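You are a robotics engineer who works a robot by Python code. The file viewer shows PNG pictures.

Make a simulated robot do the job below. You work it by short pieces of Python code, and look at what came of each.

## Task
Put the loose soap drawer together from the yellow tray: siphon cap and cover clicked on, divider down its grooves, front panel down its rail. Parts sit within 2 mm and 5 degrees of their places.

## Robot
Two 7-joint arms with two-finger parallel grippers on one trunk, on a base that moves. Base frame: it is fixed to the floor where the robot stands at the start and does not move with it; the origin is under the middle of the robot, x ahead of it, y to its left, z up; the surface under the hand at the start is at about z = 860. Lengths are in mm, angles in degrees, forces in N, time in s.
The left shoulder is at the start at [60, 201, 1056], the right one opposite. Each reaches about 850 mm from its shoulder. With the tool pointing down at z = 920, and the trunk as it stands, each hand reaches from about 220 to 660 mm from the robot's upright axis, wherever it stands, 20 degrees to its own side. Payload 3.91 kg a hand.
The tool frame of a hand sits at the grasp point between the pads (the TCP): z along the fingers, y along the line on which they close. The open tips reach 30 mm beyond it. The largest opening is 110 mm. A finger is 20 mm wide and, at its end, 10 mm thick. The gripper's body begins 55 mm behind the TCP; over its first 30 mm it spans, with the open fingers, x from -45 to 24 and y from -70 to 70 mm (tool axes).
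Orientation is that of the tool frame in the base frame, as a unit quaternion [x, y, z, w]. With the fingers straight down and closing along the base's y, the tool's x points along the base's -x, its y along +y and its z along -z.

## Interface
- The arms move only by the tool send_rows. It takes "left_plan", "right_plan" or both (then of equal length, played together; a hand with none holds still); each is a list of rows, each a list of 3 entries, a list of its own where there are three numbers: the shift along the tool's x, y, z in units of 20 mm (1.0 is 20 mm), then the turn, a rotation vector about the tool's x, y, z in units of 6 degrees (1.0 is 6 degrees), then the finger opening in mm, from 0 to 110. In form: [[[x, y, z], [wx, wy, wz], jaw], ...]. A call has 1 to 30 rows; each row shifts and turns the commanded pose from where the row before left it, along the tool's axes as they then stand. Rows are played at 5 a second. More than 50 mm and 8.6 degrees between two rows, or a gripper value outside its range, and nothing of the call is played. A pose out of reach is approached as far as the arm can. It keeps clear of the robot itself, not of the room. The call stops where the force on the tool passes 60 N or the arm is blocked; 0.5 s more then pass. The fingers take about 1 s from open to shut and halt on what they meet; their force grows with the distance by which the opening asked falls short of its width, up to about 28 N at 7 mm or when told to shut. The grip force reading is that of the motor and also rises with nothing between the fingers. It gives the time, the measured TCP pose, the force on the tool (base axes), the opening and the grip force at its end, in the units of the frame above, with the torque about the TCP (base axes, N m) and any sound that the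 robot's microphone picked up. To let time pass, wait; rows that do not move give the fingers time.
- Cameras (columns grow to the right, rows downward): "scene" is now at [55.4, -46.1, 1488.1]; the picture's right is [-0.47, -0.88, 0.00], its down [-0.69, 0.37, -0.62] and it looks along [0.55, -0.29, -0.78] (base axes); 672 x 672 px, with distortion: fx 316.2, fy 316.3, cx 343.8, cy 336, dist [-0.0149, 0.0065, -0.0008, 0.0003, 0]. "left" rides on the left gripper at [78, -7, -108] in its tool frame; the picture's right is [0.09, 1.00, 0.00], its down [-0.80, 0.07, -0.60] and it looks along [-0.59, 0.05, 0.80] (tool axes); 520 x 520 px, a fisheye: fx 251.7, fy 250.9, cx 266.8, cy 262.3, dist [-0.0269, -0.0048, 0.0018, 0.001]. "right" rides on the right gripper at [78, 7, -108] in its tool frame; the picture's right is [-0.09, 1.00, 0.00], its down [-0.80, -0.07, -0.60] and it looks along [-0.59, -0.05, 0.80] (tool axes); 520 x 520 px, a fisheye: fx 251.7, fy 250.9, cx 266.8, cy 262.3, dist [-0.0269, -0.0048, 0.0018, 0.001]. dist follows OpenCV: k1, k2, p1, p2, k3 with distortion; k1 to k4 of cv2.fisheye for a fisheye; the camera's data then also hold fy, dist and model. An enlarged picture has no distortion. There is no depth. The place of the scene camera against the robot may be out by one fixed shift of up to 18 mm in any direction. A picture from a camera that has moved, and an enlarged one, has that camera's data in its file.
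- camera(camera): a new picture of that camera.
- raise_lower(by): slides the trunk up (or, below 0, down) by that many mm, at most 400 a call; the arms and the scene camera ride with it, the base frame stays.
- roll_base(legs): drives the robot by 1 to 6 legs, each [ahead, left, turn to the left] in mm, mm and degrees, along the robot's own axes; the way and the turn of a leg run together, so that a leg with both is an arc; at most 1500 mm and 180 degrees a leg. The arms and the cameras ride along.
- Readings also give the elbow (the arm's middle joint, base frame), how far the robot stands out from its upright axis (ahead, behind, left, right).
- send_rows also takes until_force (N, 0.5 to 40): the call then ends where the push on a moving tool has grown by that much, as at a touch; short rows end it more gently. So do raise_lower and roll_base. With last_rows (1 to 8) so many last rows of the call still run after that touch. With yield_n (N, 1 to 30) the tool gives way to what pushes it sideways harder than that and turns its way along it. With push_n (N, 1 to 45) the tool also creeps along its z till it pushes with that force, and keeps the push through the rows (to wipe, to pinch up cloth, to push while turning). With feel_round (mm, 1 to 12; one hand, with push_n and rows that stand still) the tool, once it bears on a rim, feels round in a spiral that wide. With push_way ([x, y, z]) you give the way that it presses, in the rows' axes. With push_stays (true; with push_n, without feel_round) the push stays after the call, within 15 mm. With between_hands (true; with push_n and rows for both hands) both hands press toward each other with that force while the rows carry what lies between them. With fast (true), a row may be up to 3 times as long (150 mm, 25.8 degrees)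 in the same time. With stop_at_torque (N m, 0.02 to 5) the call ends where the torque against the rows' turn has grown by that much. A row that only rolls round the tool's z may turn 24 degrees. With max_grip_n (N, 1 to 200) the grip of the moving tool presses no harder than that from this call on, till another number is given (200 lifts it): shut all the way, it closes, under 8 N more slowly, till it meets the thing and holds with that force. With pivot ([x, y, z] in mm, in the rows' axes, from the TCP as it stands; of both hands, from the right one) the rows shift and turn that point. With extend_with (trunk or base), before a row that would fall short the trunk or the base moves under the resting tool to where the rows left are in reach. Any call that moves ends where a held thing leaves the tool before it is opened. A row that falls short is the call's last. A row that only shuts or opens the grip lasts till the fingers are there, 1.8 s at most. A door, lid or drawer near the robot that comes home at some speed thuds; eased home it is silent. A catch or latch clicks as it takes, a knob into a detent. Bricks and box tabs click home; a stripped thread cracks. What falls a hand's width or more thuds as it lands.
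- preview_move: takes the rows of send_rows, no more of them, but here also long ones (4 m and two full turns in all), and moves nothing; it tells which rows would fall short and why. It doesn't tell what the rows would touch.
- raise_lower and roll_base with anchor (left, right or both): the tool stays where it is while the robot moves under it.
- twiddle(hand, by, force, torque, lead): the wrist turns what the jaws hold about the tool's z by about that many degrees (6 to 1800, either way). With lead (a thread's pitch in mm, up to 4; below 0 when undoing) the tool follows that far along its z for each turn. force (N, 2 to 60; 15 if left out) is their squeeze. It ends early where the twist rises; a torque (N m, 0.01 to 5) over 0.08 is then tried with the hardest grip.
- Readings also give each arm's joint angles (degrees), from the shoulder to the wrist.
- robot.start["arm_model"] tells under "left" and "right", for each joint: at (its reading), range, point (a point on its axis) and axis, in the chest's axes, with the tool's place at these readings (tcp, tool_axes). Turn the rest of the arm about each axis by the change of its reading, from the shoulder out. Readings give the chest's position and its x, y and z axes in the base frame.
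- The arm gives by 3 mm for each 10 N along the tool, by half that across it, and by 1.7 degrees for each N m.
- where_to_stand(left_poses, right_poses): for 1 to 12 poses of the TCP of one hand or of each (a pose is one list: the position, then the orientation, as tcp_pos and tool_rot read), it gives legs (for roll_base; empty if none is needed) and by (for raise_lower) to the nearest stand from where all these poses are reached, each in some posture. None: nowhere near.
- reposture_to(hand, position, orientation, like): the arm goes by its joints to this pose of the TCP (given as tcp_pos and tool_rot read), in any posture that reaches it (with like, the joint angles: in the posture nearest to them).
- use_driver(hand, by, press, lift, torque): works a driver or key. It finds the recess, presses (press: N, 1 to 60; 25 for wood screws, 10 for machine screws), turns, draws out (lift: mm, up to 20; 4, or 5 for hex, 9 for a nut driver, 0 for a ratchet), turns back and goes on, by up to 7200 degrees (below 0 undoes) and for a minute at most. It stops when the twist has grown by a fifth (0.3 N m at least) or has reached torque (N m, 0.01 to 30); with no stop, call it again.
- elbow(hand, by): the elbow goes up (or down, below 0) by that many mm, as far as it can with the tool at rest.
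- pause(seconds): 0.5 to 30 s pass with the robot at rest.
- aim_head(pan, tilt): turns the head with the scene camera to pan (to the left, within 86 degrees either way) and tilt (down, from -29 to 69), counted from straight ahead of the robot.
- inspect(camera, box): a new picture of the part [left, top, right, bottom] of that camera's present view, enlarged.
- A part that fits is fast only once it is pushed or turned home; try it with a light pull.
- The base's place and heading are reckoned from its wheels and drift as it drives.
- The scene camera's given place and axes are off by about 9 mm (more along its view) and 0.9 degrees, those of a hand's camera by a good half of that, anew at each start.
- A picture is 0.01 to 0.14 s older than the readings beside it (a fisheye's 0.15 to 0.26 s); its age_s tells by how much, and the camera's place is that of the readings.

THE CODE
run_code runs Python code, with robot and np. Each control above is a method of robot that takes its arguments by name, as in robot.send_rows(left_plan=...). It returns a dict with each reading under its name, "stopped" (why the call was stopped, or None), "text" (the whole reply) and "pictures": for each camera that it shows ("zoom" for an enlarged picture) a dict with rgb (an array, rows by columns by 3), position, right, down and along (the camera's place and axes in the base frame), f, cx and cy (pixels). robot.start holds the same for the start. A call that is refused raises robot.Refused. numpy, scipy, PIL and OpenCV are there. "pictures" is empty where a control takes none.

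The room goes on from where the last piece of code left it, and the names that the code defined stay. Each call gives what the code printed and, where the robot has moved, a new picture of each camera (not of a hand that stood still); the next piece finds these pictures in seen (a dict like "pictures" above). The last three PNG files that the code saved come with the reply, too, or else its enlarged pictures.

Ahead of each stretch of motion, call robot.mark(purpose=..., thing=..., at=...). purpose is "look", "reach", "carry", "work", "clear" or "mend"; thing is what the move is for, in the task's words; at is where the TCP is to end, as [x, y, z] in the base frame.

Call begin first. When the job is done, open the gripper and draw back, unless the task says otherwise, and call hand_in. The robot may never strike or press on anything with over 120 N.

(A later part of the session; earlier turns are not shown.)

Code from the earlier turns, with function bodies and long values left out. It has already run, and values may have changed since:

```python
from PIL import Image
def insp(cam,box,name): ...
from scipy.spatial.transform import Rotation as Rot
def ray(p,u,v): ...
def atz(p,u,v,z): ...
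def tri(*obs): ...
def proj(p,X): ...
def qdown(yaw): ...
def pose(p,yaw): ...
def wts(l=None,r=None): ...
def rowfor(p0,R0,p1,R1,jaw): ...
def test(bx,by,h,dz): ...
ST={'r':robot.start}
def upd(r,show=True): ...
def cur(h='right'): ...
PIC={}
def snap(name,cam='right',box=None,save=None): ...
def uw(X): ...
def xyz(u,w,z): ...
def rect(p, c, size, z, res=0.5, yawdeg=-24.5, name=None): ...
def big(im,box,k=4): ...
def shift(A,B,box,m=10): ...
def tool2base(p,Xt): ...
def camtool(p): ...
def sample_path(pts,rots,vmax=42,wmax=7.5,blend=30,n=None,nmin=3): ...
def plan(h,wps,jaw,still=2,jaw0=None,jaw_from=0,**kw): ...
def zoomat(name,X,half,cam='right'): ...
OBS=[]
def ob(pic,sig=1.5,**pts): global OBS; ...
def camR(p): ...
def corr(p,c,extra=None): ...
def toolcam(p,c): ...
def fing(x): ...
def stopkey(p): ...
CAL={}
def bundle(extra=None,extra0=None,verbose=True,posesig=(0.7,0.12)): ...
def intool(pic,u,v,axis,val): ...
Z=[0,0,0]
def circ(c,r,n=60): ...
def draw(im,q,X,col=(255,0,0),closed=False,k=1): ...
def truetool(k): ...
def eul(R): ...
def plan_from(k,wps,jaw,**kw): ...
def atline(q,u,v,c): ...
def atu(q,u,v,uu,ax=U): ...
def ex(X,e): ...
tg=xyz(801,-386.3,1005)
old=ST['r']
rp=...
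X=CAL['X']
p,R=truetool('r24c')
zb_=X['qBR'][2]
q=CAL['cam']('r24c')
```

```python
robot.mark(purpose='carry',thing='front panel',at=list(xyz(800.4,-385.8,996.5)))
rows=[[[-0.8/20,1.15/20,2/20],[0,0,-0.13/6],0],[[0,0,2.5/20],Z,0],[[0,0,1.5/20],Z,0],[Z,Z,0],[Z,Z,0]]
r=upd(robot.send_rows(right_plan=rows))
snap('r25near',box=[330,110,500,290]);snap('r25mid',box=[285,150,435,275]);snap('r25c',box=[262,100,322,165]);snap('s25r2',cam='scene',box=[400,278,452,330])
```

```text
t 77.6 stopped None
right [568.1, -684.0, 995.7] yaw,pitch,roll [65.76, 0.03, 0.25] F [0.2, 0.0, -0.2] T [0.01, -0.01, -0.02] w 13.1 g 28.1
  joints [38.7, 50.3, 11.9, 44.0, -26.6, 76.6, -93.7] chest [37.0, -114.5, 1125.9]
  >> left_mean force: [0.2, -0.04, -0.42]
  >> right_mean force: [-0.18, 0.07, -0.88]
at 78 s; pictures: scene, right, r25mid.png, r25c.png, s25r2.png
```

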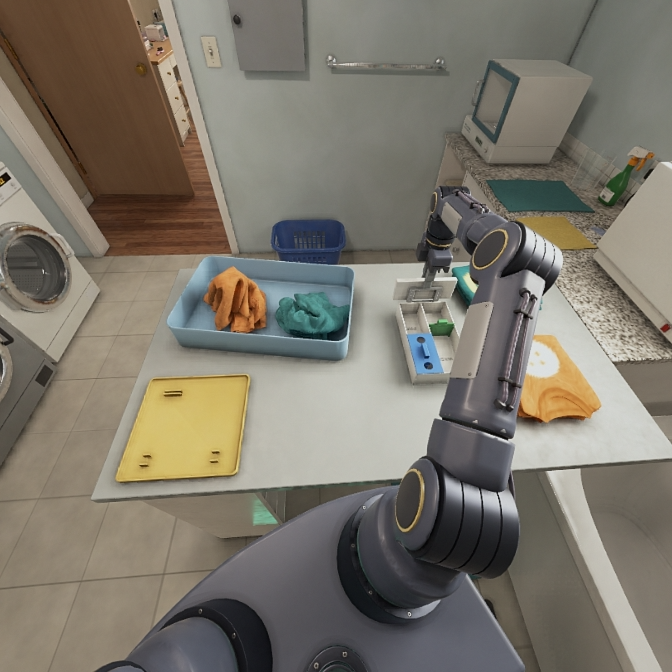

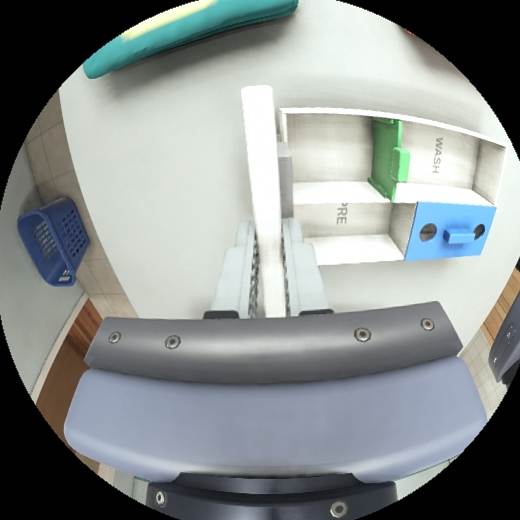

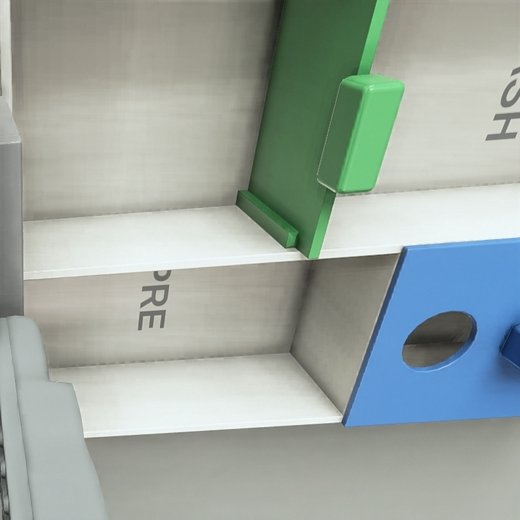

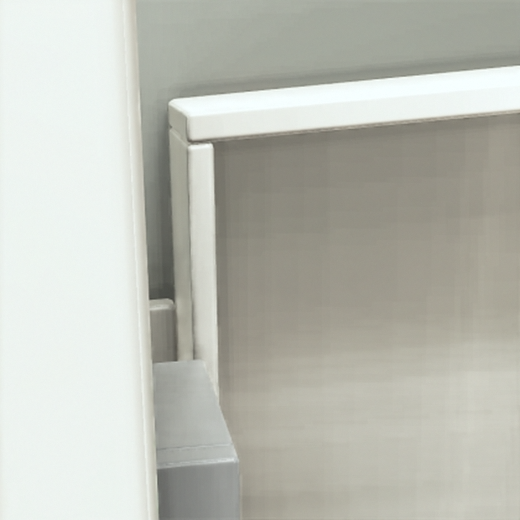

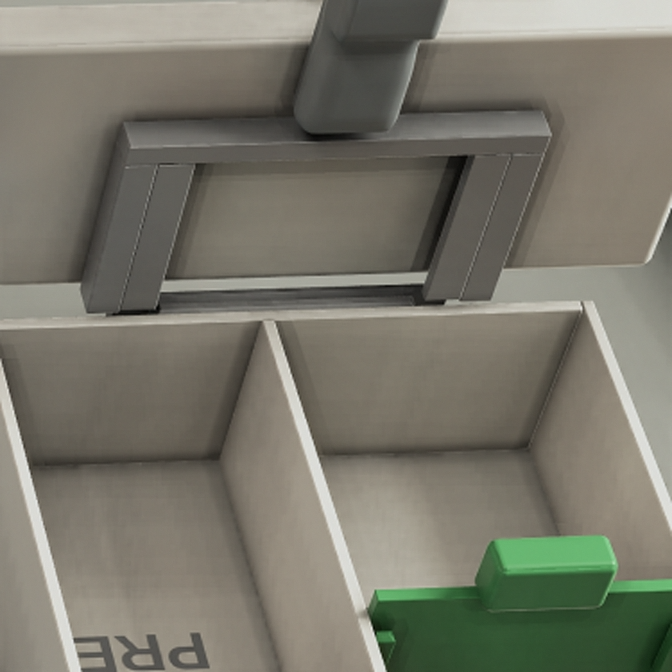

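```python
ob('r25c',FR2=(186,117),q2BR=(204,359),q2TR=(238,459))
ob('r25mid',vFR=(405,247),vFL=(343,426),vHf=(439,341))
ob('s25r2',FR2=(594,302),fT2=(268,321),q2BR=(490,300),q2TR=(550,135))
bundle(ex,[910,860,874,913],verbose=False);X=CAL['X']
for n in 'qBR qTR q2BR q2TR FR2 FL2'.split(): print(n,uw(X[n]))
for k in ('r24c','r25c'):
    p,R=truetool(k);print(uw(p),eul(R))
q=CAL['cam']('s25r2');zb_=X['q2BR'][2]
for n,uv in [('qBL',(86,312)),('sBL',(118,312)),('iBL',(154,310)),('iBR',(423,300)),('sBR',(459,301)),('qBR',(490,300))]: print(n,uw(atz(q,*uv,zb_)))
for n,uv in [('aRn',(446,295)),('aLn',(113,304))]: print(n,uw(atz(q,*uv,909.2)))
q=CAL['cam']('r25c')
for uv in [(188,150),(191,280),(193,355),(213,150),(216,300),(218,390)]: print('wall',uv,uw(atz(q,*uv,CAL['e'][0])))
print(shift(PIC['s24r2']['rgb'],PIC['s25r2']['rgb'],(490,90,570,150),m=40),shift(PIC['s24r2']['rgb'],PIC['s25r2']['rgb'],(110,90,220,160),m=40))
Image.fromarray(big(PIC['s25r2']['rgb'],(70,250,520,350),3)).save('a.png')
```

```text
qBR [ 787.02 -432.63  918.9 ]
qTR [ 786.84 -432.15  968.06]
q2BR [ 784.53 -431.7   912.66]
q2TR [ 784.45 -431.34  962.19]
FR2 [ 785.73 -455.57  910.61]
FL2 [ 784.75 -316.83  910.7 ]
[ 801.59 -386.51 1002.69] [65.77  0.05  0.22]
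[ 799.15 -385.5   995.76] [65.79  0.12  0.26]
qBL [ 784.56 -340.    912.66]
sBL [ 784.29 -347.14  912.66]
iBL [ 784.61 -355.31  912.66]
iBR [ 785.44 -416.32  912.66]
sBR [ 784.82 -424.35  912.66]
qBR [ 784.87 -431.41  912.66]
aRn [ 790.25 -423.63  909.2 ]
aLn [ 790.26 -347.85  909.2 ]
wall (188, 150) [ 785.65 -452.48  910.61]
wall (191, 280) [ 785.67 -439.85  910.61]
wall (193, 355) [ 785.65 -431.98  910.61]
wall (213, 150) [ 782.87 -452.28  910.61]
wall (216, 300) [ 782.79 -437.59  910.61]
wall (218, 390) [ 782.71 -427.95  910.61]
(-8.875, 29.25, 0.9) (-7.25, 29.5, 0.96)
at 78 s; pictures: a.png
```

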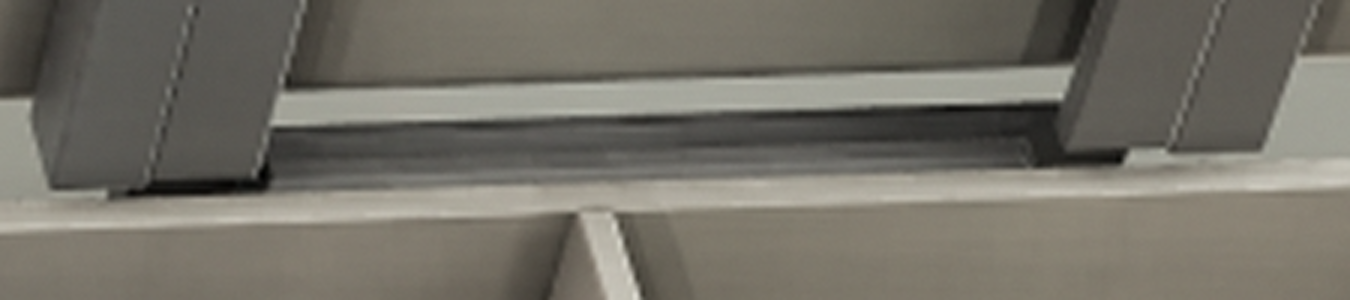

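```python
robot.mark(purpose='carry',thing='front panel',at=list(xyz(800.5,-385.6,995.3)))
rows=[[[0,-1.35/20,0.5/20],[0,0,-0.1/6],0],[Z,Z,0],[Z,Z,0]]
r=upd(robot.send_rows(right_plan=rows))
snap('r26mid',box=[285,150,435,275]);snap('r26c',box=[262,100,322,165]);snap('s26r2',cam='scene',box=[400,278,452,330])
```

```text
t 78.3 stopped None
right [569.0, -683.8, 994.2] yaw,pitch,roll [65.92, 0.03, 0.25] F [-0.1, -0.4, -0.9] T [0.01, -0.02, 0.01] w 13.1 g 28.0
  joints [38.6, 50.6, 11.9, 43.5, -26.6, 76.8, -93.8] chest [36.9, -114.5, 1125.9]
  >> left_mean force: [-0.49, 0.12, 0.05]
  >> right_mean force: [-0.06, 0.17, -1.12]
at 78 s; pictures: scene, r26mid.png, r26c.png, s26r2.png
```

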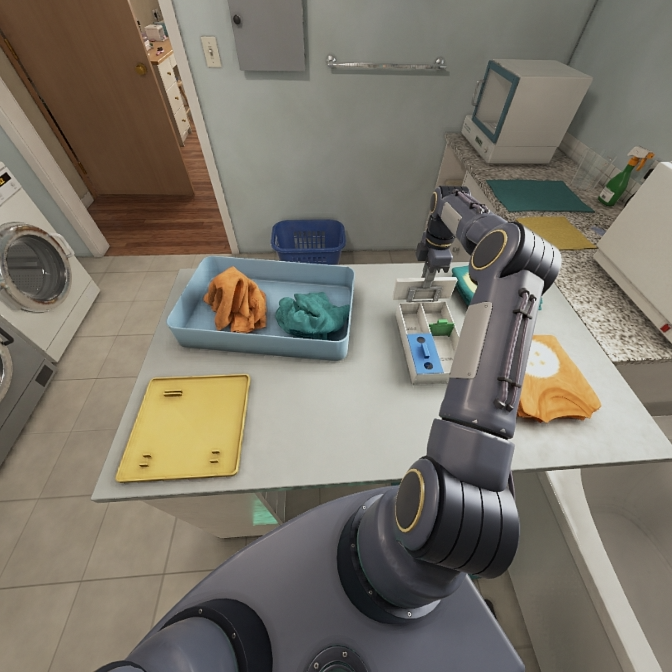

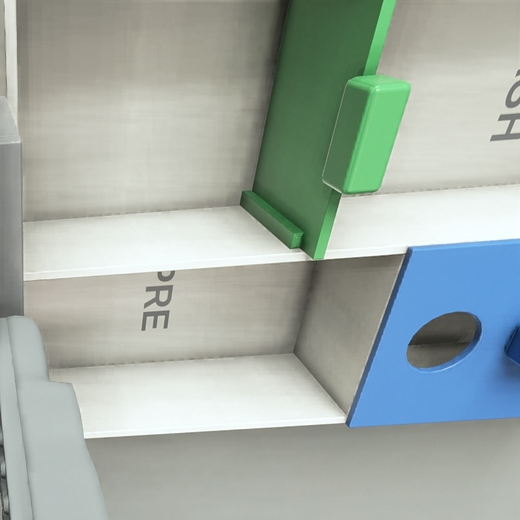

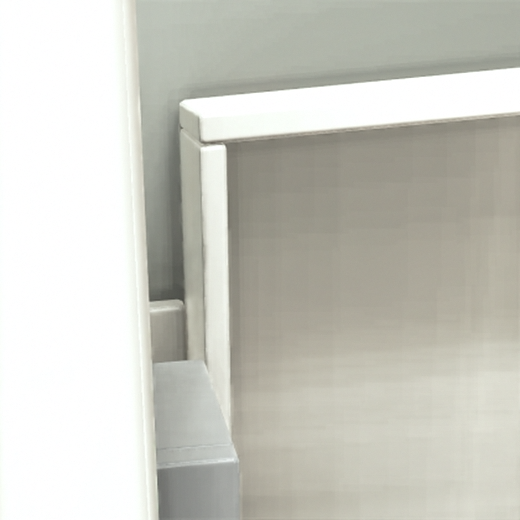

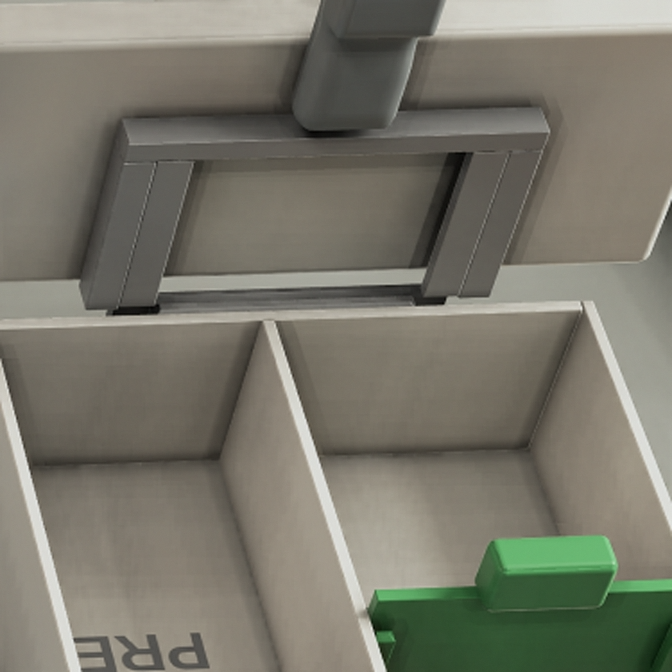

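```python
ob('r26c',FR2=(198,118),q3BR=(204,359),q3TR=(238,459))
ob('r26mid',vFR=(410,248),vFL=(347,427),vHf=(444,342))
ob('s26r2',FR2=(594,302),fT2=(268,321),q3BR=(489,296),q3TR=(549,132))
bundle(ex,[910,860,874,913],verbose=False);X=CAL['X']
for n in 'q2BR q2TR q3BR q3TR FR2 FL2'.split(): print(n,uw(X[n]))
for k in ('r25c','r26c'):
    p,R=truetool(k);print(uw(p),eul(R))
q=CAL['cam']('s26r2');zb_=X['q3BR'][2]
for n,uv in [('qBL',(85,309)),('sBL',(117,308)),('iBL',(153,306)),('iBR',(422,296)),('sBR',(458,297)),('qBR',(489,296))]: print(n,uw(atz(q,*uv,zb_)))
print(shift(PIC['s25r2']['rgb'],PIC['s26r2']['rgb'],(490,110,570,170)),shift(PIC['s25r2']['rgb'],PIC['s26r2']['rgb'],(110,115,220,185)),shift(PIC['s25r2']['rgb'],PIC['s26r2']['rgb'],(470,530,630,620)))
Image.fromarray(np.hstack([big(PIC[k]['rgb'],(150,290,250,420),5) for k in ('r25c','r26c')])).save('a.png')
```

```text
q2BR [ 784.59 -431.7   912.58]
q2TR [ 784.51 -431.34  962.11]
q3BR [ 785.9  -431.92  912.46]
q3TR [ 785.83 -431.55  961.77]
FR2 [ 785.79 -455.57  910.51]
FL2 [ 784.8  -316.82  910.61]
[ 799.21 -385.51  995.72] [65.78  0.12  0.26]
[ 800.5  -385.65  995.07] [65.79  0.15  0.26]
qBL [ 785.67 -340.01  912.46]
sBL [ 785.71 -347.22  912.46]
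iBL [ 786.03 -355.39  912.46]
iBR [ 786.87 -416.48  912.46]
sBR [ 786.25 -424.51  912.46]
qBR [ 786.3  -431.58  912.46]
(-1.625, -3.25, 0.98) (-1.125, -3.375, 0.97) (0.0, 0.0, 1.0)
at 78 s; pictures: a.png
```

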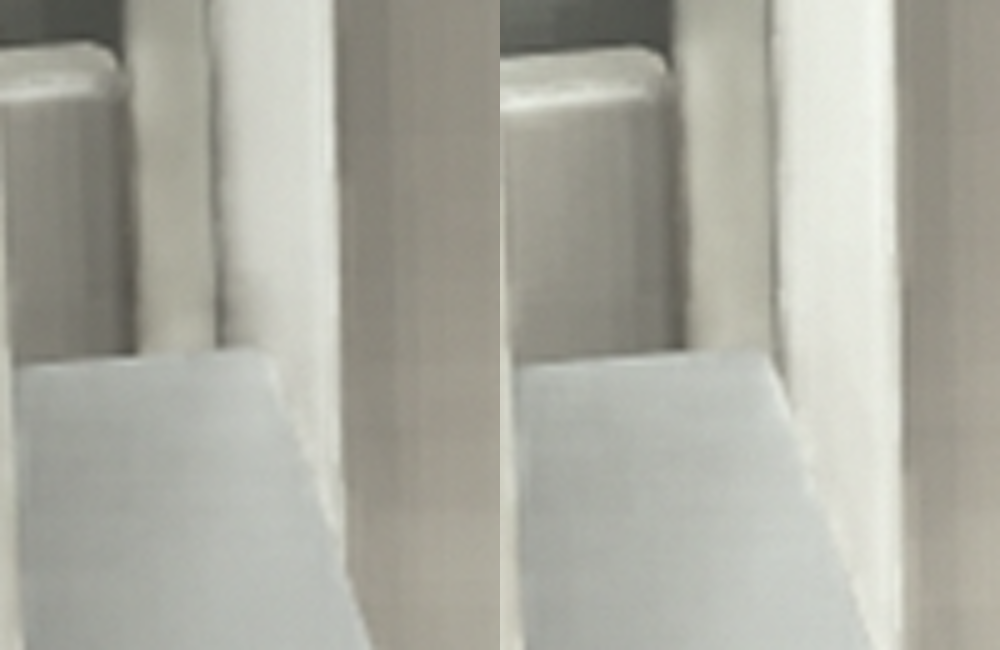

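```python
p,R=truetool('r26c');dn=R.inv().apply([0,0,-1.]);print(dn*48)
def down(mm,ex_=(0,0)): 
    v=dn*mm+[ex_[0],ex_[1],0];return [list(map(float,v/20)),Z,0]
robot.mark(purpose='carry',thing='front panel',at=list(xyz(800.6,-385.7,948)))
rows=[down(1,(0,-0.2))]+[down(1)]*4+[down(2)]*2+[down(4)]*8+[down(2)]*7
r=upd(robot.send_rows(right_plan=rows,until_force=4))
snap('r27');snap('r27c',box=[255,85,335,175]);snap('s27r2',cam='scene',box=[400,278,452,330]);snap('s27r',cam='scene',box=[385,270,465,350])
```

```text
[ 0.14 -0.2  48.  ]
t 82.8 stopped stopped in row 20 (right hand): the force on the tool changed by as much as was asked; the commanded pose now lies on the row's line, as far along as the tool got
right [570.4, -684.1, 949.0] yaw,pitch,roll [65.92, 0.09, 0.35] F [-0.5, -0.1, 2.0] T [0.07, 0.0, 0.03] w 13.1 g 28.4
  joints [39.8, 54.0, 11.3, 44.9, -26.8, 71.8, -93.5] chest [36.9, -114.5, 1125.9]
at 83 s; pictures: scene, right, r27c.png, s27r2.png, s27r.png
```

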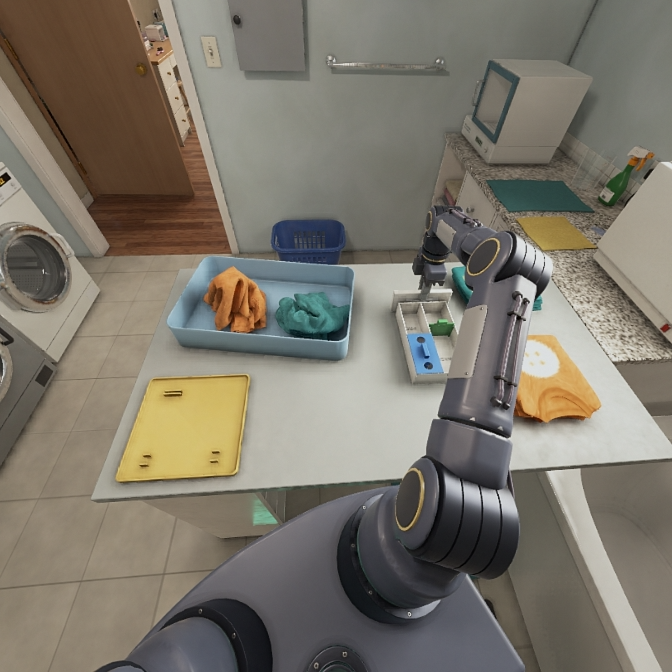

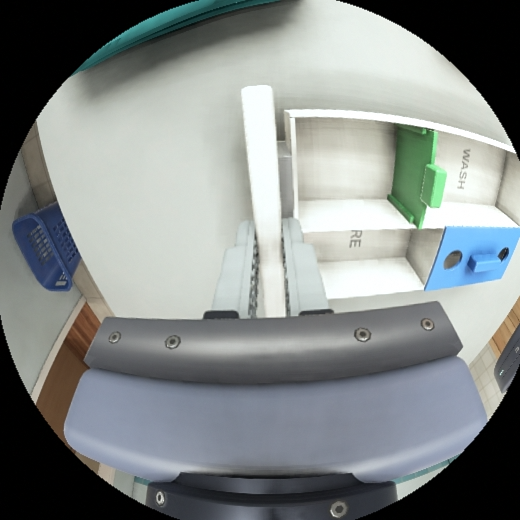

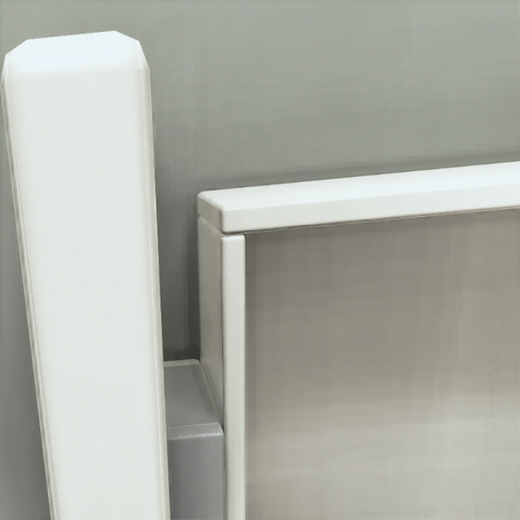

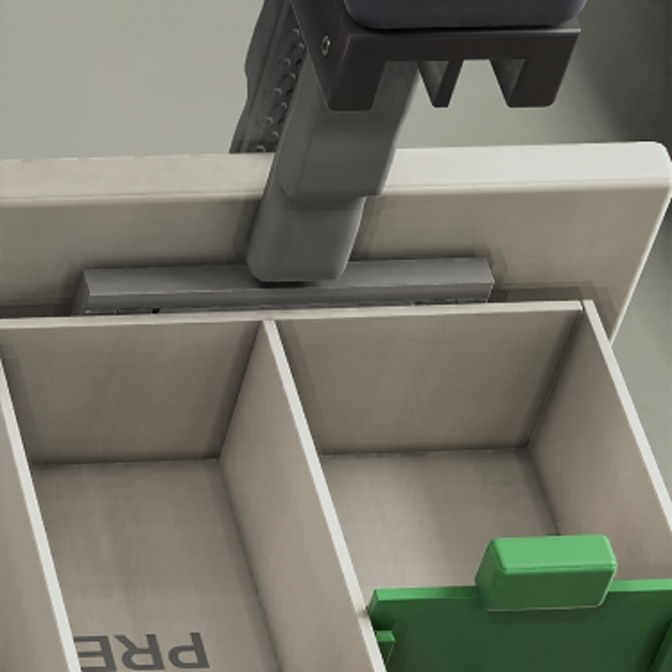

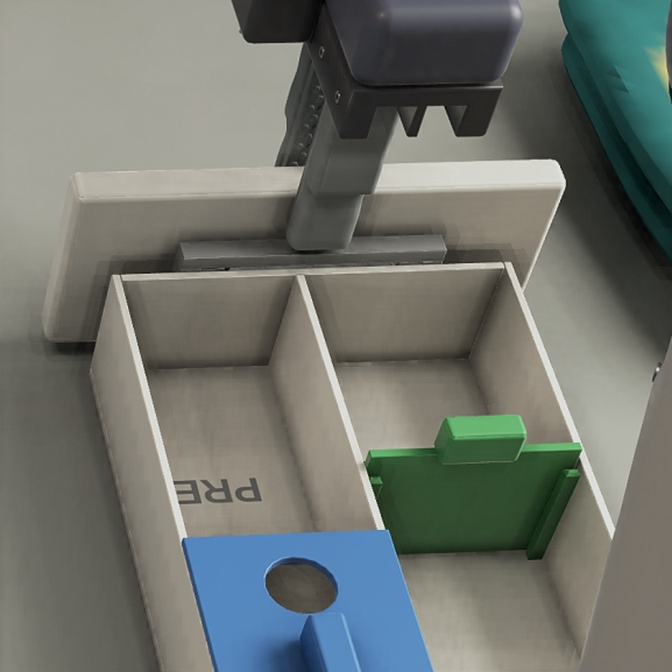

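```python
robot.mark(purpose='work',thing='front panel',at=list(xyz(800.6,-385.7,948)))
r=upd(robot.send_rows(right_plan=[down(1)]*6,until_force=10))
snap('r28c',box=[255,85,335,175]);snap('s28r2',cam='scene',box=[400,278,452,330])
print(shift(PIC['s27r2']['rgb'],PIC['s28r2']['rgb'],(440,250,520,295)),shift(PIC['s27r2']['rgb'],PIC['s28r2']['rgb'],(60,255,140,305)),shift(PIC['s27r2']['rgb'],PIC['s28r2']['rgb'],(470,530,630,620)))
ob('r28c',FR2=(221,209),q4TR=(223,433));ob('s28r2',FR2=(593,301),fT2=(267,321),q4TR=(494,284))
```

```text
t 84.8 stopped stopped in row 6 (right hand): the force on the tool changed by as much as was asked; the commanded pose now lies on the row's line, as far along as the tool got
right [570.8, -683.9, 949.0] yaw,pitch,roll [65.76, -0.01, 0.41] F [-1.0, 0.5, -0.5] T [0.03, -0.03, -0.01] w 13.1 g 28.0
  joints [39.7, 54.0, 11.3, 44.9, -26.8, 71.8, -93.5] chest [36.8, -114.4, 1125.8]
(-1.625, -0.75, 0.99) (-1.5, -1.0, 0.99) (0.375, -0.125, 1.0)
at 85 s; pictures: scene, r28c.png, s28r2.png
```

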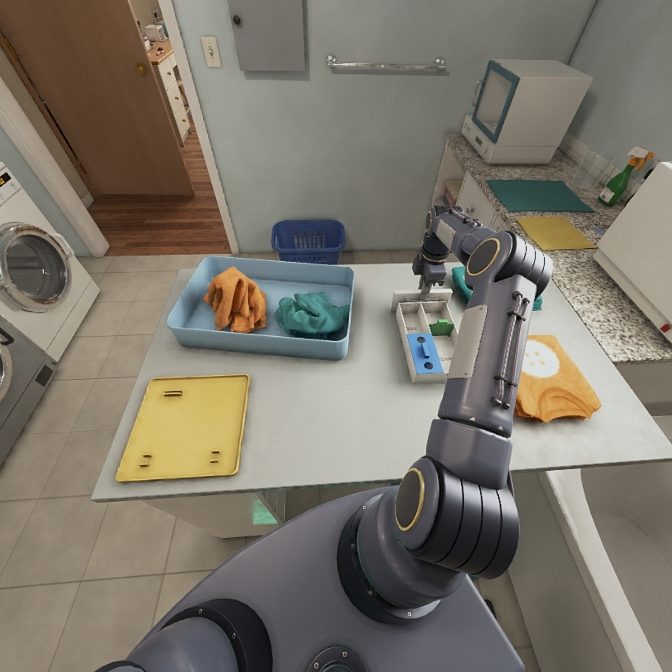

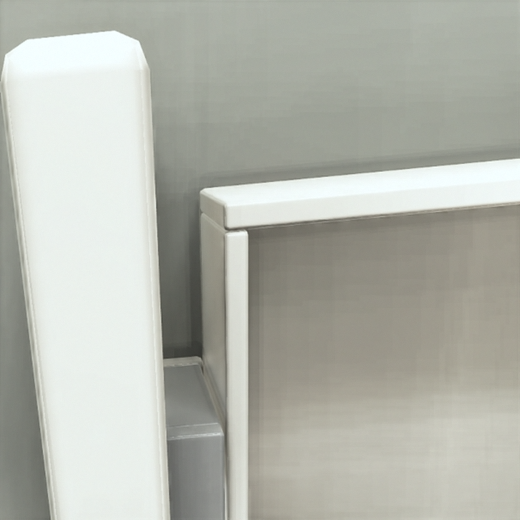

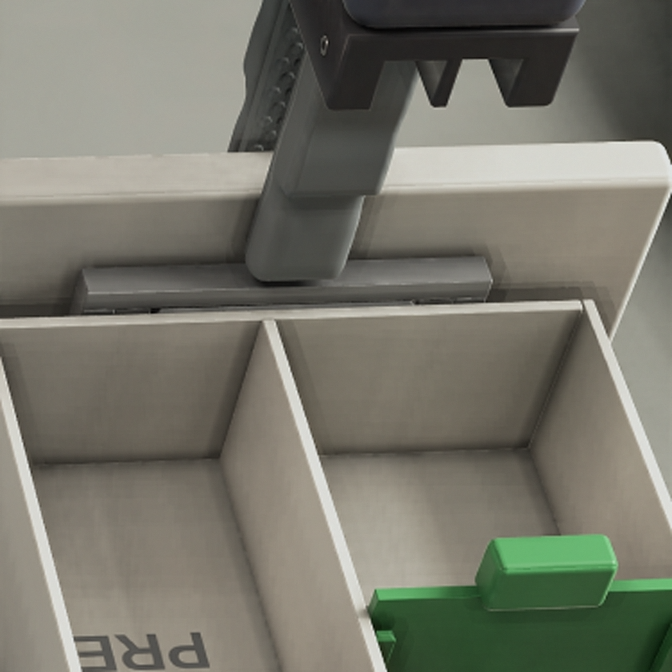

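```python
tg=xyz(740,-400,1110)
robot.mark(purpose='clear',thing='front panel',at=list(tg))
r=upd(robot.send_rows(right_plan=[[Z,Z,34],[Z,Z,34]]))
p,R=cur()
rp=plan('right',[(p+[0,0,90],R),(tg,R)],70,blend=45,vmax=30,jaw0=34,jaw_from=3)
r=upd(robot.send_rows(right_plan=rp))
snap('r29');snap('r29d',box=[195,85,405,245]);snap('s29d',cam='scene',box=[380,285,485,390]);snap('s29r2',cam='scene',box=[400,278,452,330])
```

```text
t 85.8 stopped None
right [570.8, -684.0, 948.9] yaw,pitch,roll [65.76, 0.09, 0.35] F [-0.9, -0.4, 0.9] T [-0.03, -0.02, 0.0] w 34.1 g 0.1
  joints [39.7, 54.1, 11.3, 44.8, -26.8, 71.9, -93.5] chest [36.9, -114.5, 1125.9]
  >> left_mean force: [-0.24, -0.02, -0.11]
  >> right_mean force: [-0.04, 0.17, -0.03]
t 88.2 stopped None
right [508.3, -668.8, 1109.8] yaw,pitch,roll [66.17, 0.15, 0.45] F [0.1, 0.5, -1.3] T [0.01, -0.01, -0.01] w 70.2 g 0.0
  joints [39.7, 32.3, 12.3, 55.8, -23.7, 82.7, -95.1] chest [36.7, -114.4, 1125.9]
  >> left_mean force: [0.05, 0.51, 0.29]
  >> right_mean force: [0.18, 0.08, 0.07]
at 88 s; pictures: scene, right, r29d.png, s29d.png, s29r2.png
```

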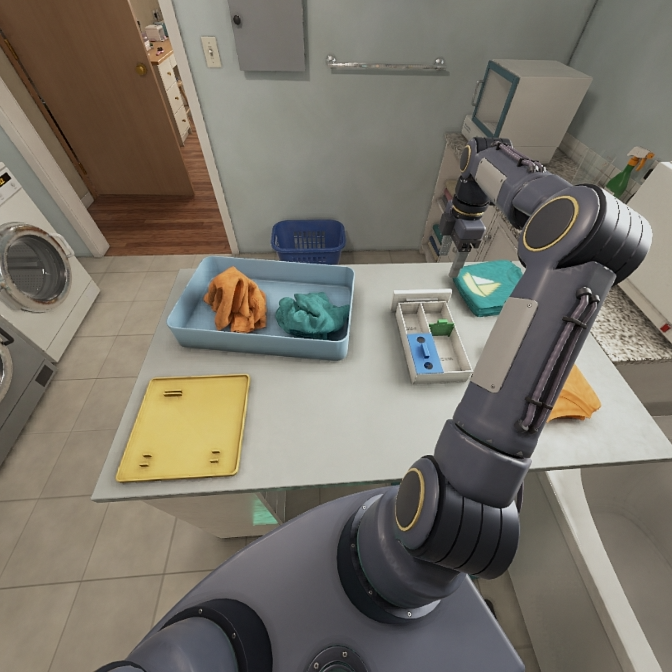

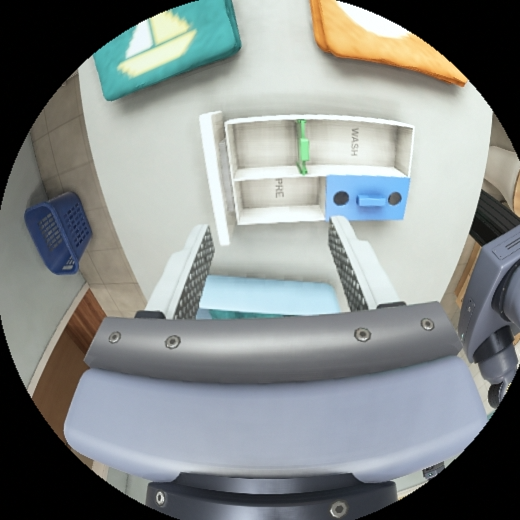

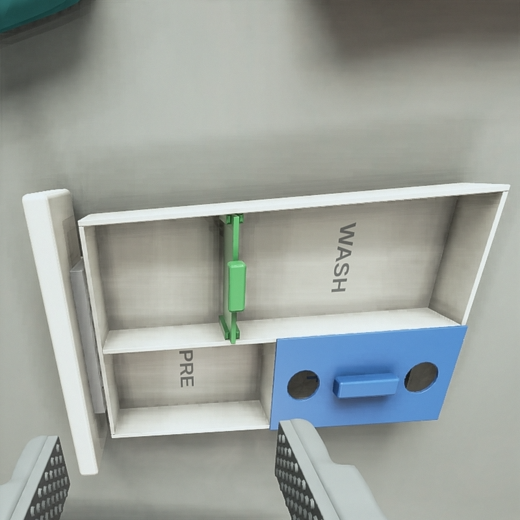

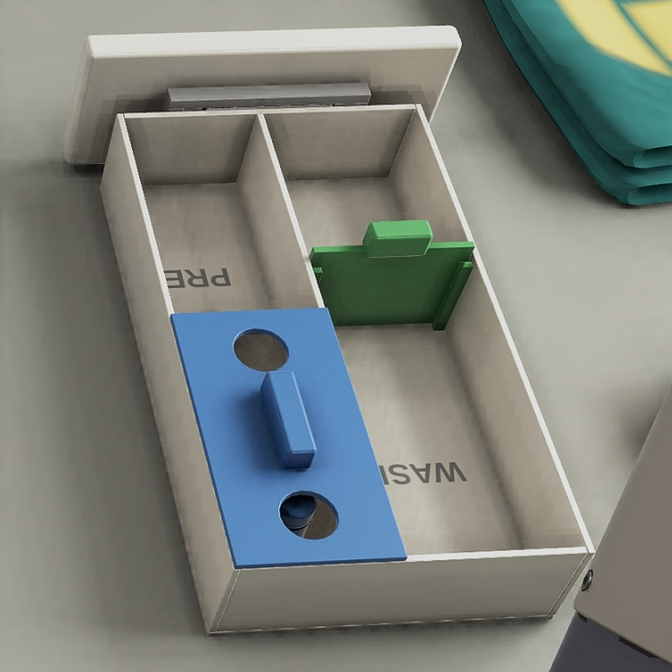

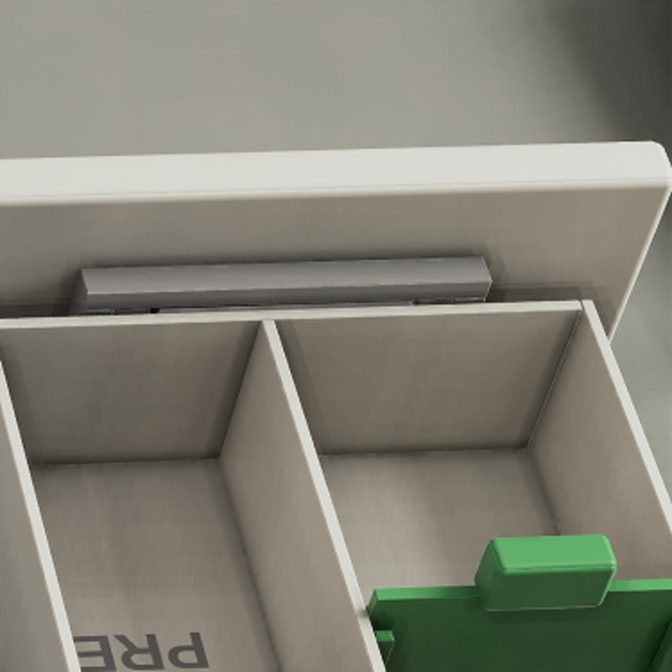

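```python
OBS=[o for o in OBS if o[0] not in ('r28c','s28r2')]
ob('r29d',FR2=(78,222),FL2=(111,438),NR2=(511,184),vNR=(468,326),vNL=(438,420),vFR=(276,338),vFL=(270,430),vHn=(421,376),vHf=(303,384))
ob('s29d',FR2=(420,104),FL2=(118,114),NR2=(594,552),vNR=(407,557),vNL=(234,564),vFR=(327,308),vFL=(170,314),vHn=(308,515),vHf=(261,350))
ob('s29r2',FR2=(593,301),fT2=(267,321))
bundle(ex,[910,860,874,913],verbose=False);X=CAL['X']
for n in 'FR2 FL2 NR2 vNR vNL vFR vFL'.split(): print(n,uw(X[n]))
print('wall top, bottom, cover top',CAL['e'][[0,1,3]])
q=CAL['cam']('s29r2');uf=(uw(X['FR2'])[0]+uw(X['FL2'])[0])/2+0.6
a=uw(atu(q,492,283,uf+0.3));b=uw(atu(q,87,296,uf-0.3));print('bar top corners',a,b,'centre',(a[1]+b[1])/2,'drawer centre',(uw(X['FR2'])[1]+uw(X['FL2'])[1])/2,'channel foot z',(a[2]+b[2])/2-49.3)
q=CAL['cam']('s29d');print('divider top',uw(atu(q,474,248,694.6)),uw(atu(q,313,254,694.2)),'foot',uw(atu(q,380,325,694.4)),'rib foot',uw(atu(q,439,330,691.3)))
```

```text
FR2 [ 785.88 -455.58  910.54]
FL2 [ 784.93 -316.79  910.63]
NR2 [ 546.36 -457.29  910.54]
vNR [ 546.1  -384.05  913.19]
vNL [ 545.6  -318.11  913.43]
vFR [ 667.32 -383.27  912.94]
vFL [ 666.63 -317.46  913.04]
wall top, bottom, cover top [910.54 862.33 913.23]
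bar top corners [ 786.31 -431.29  916.63] [ 785.71 -339.82  916.51] centre -385.5540408902101 drawer centre -386.18717649925804 channel foot z 867.2679078434353
divider top [ 694.6  -452.28  916.17] [ 694.2  -382.98  916.01] foot [ 694.4  -425.07  866.33] rib foot [ 691.3  -451.08  865.29]
at 88 s; pictures: none, as the robot has not moved
```

Request:
hand_in()

```text
Handed in.
```

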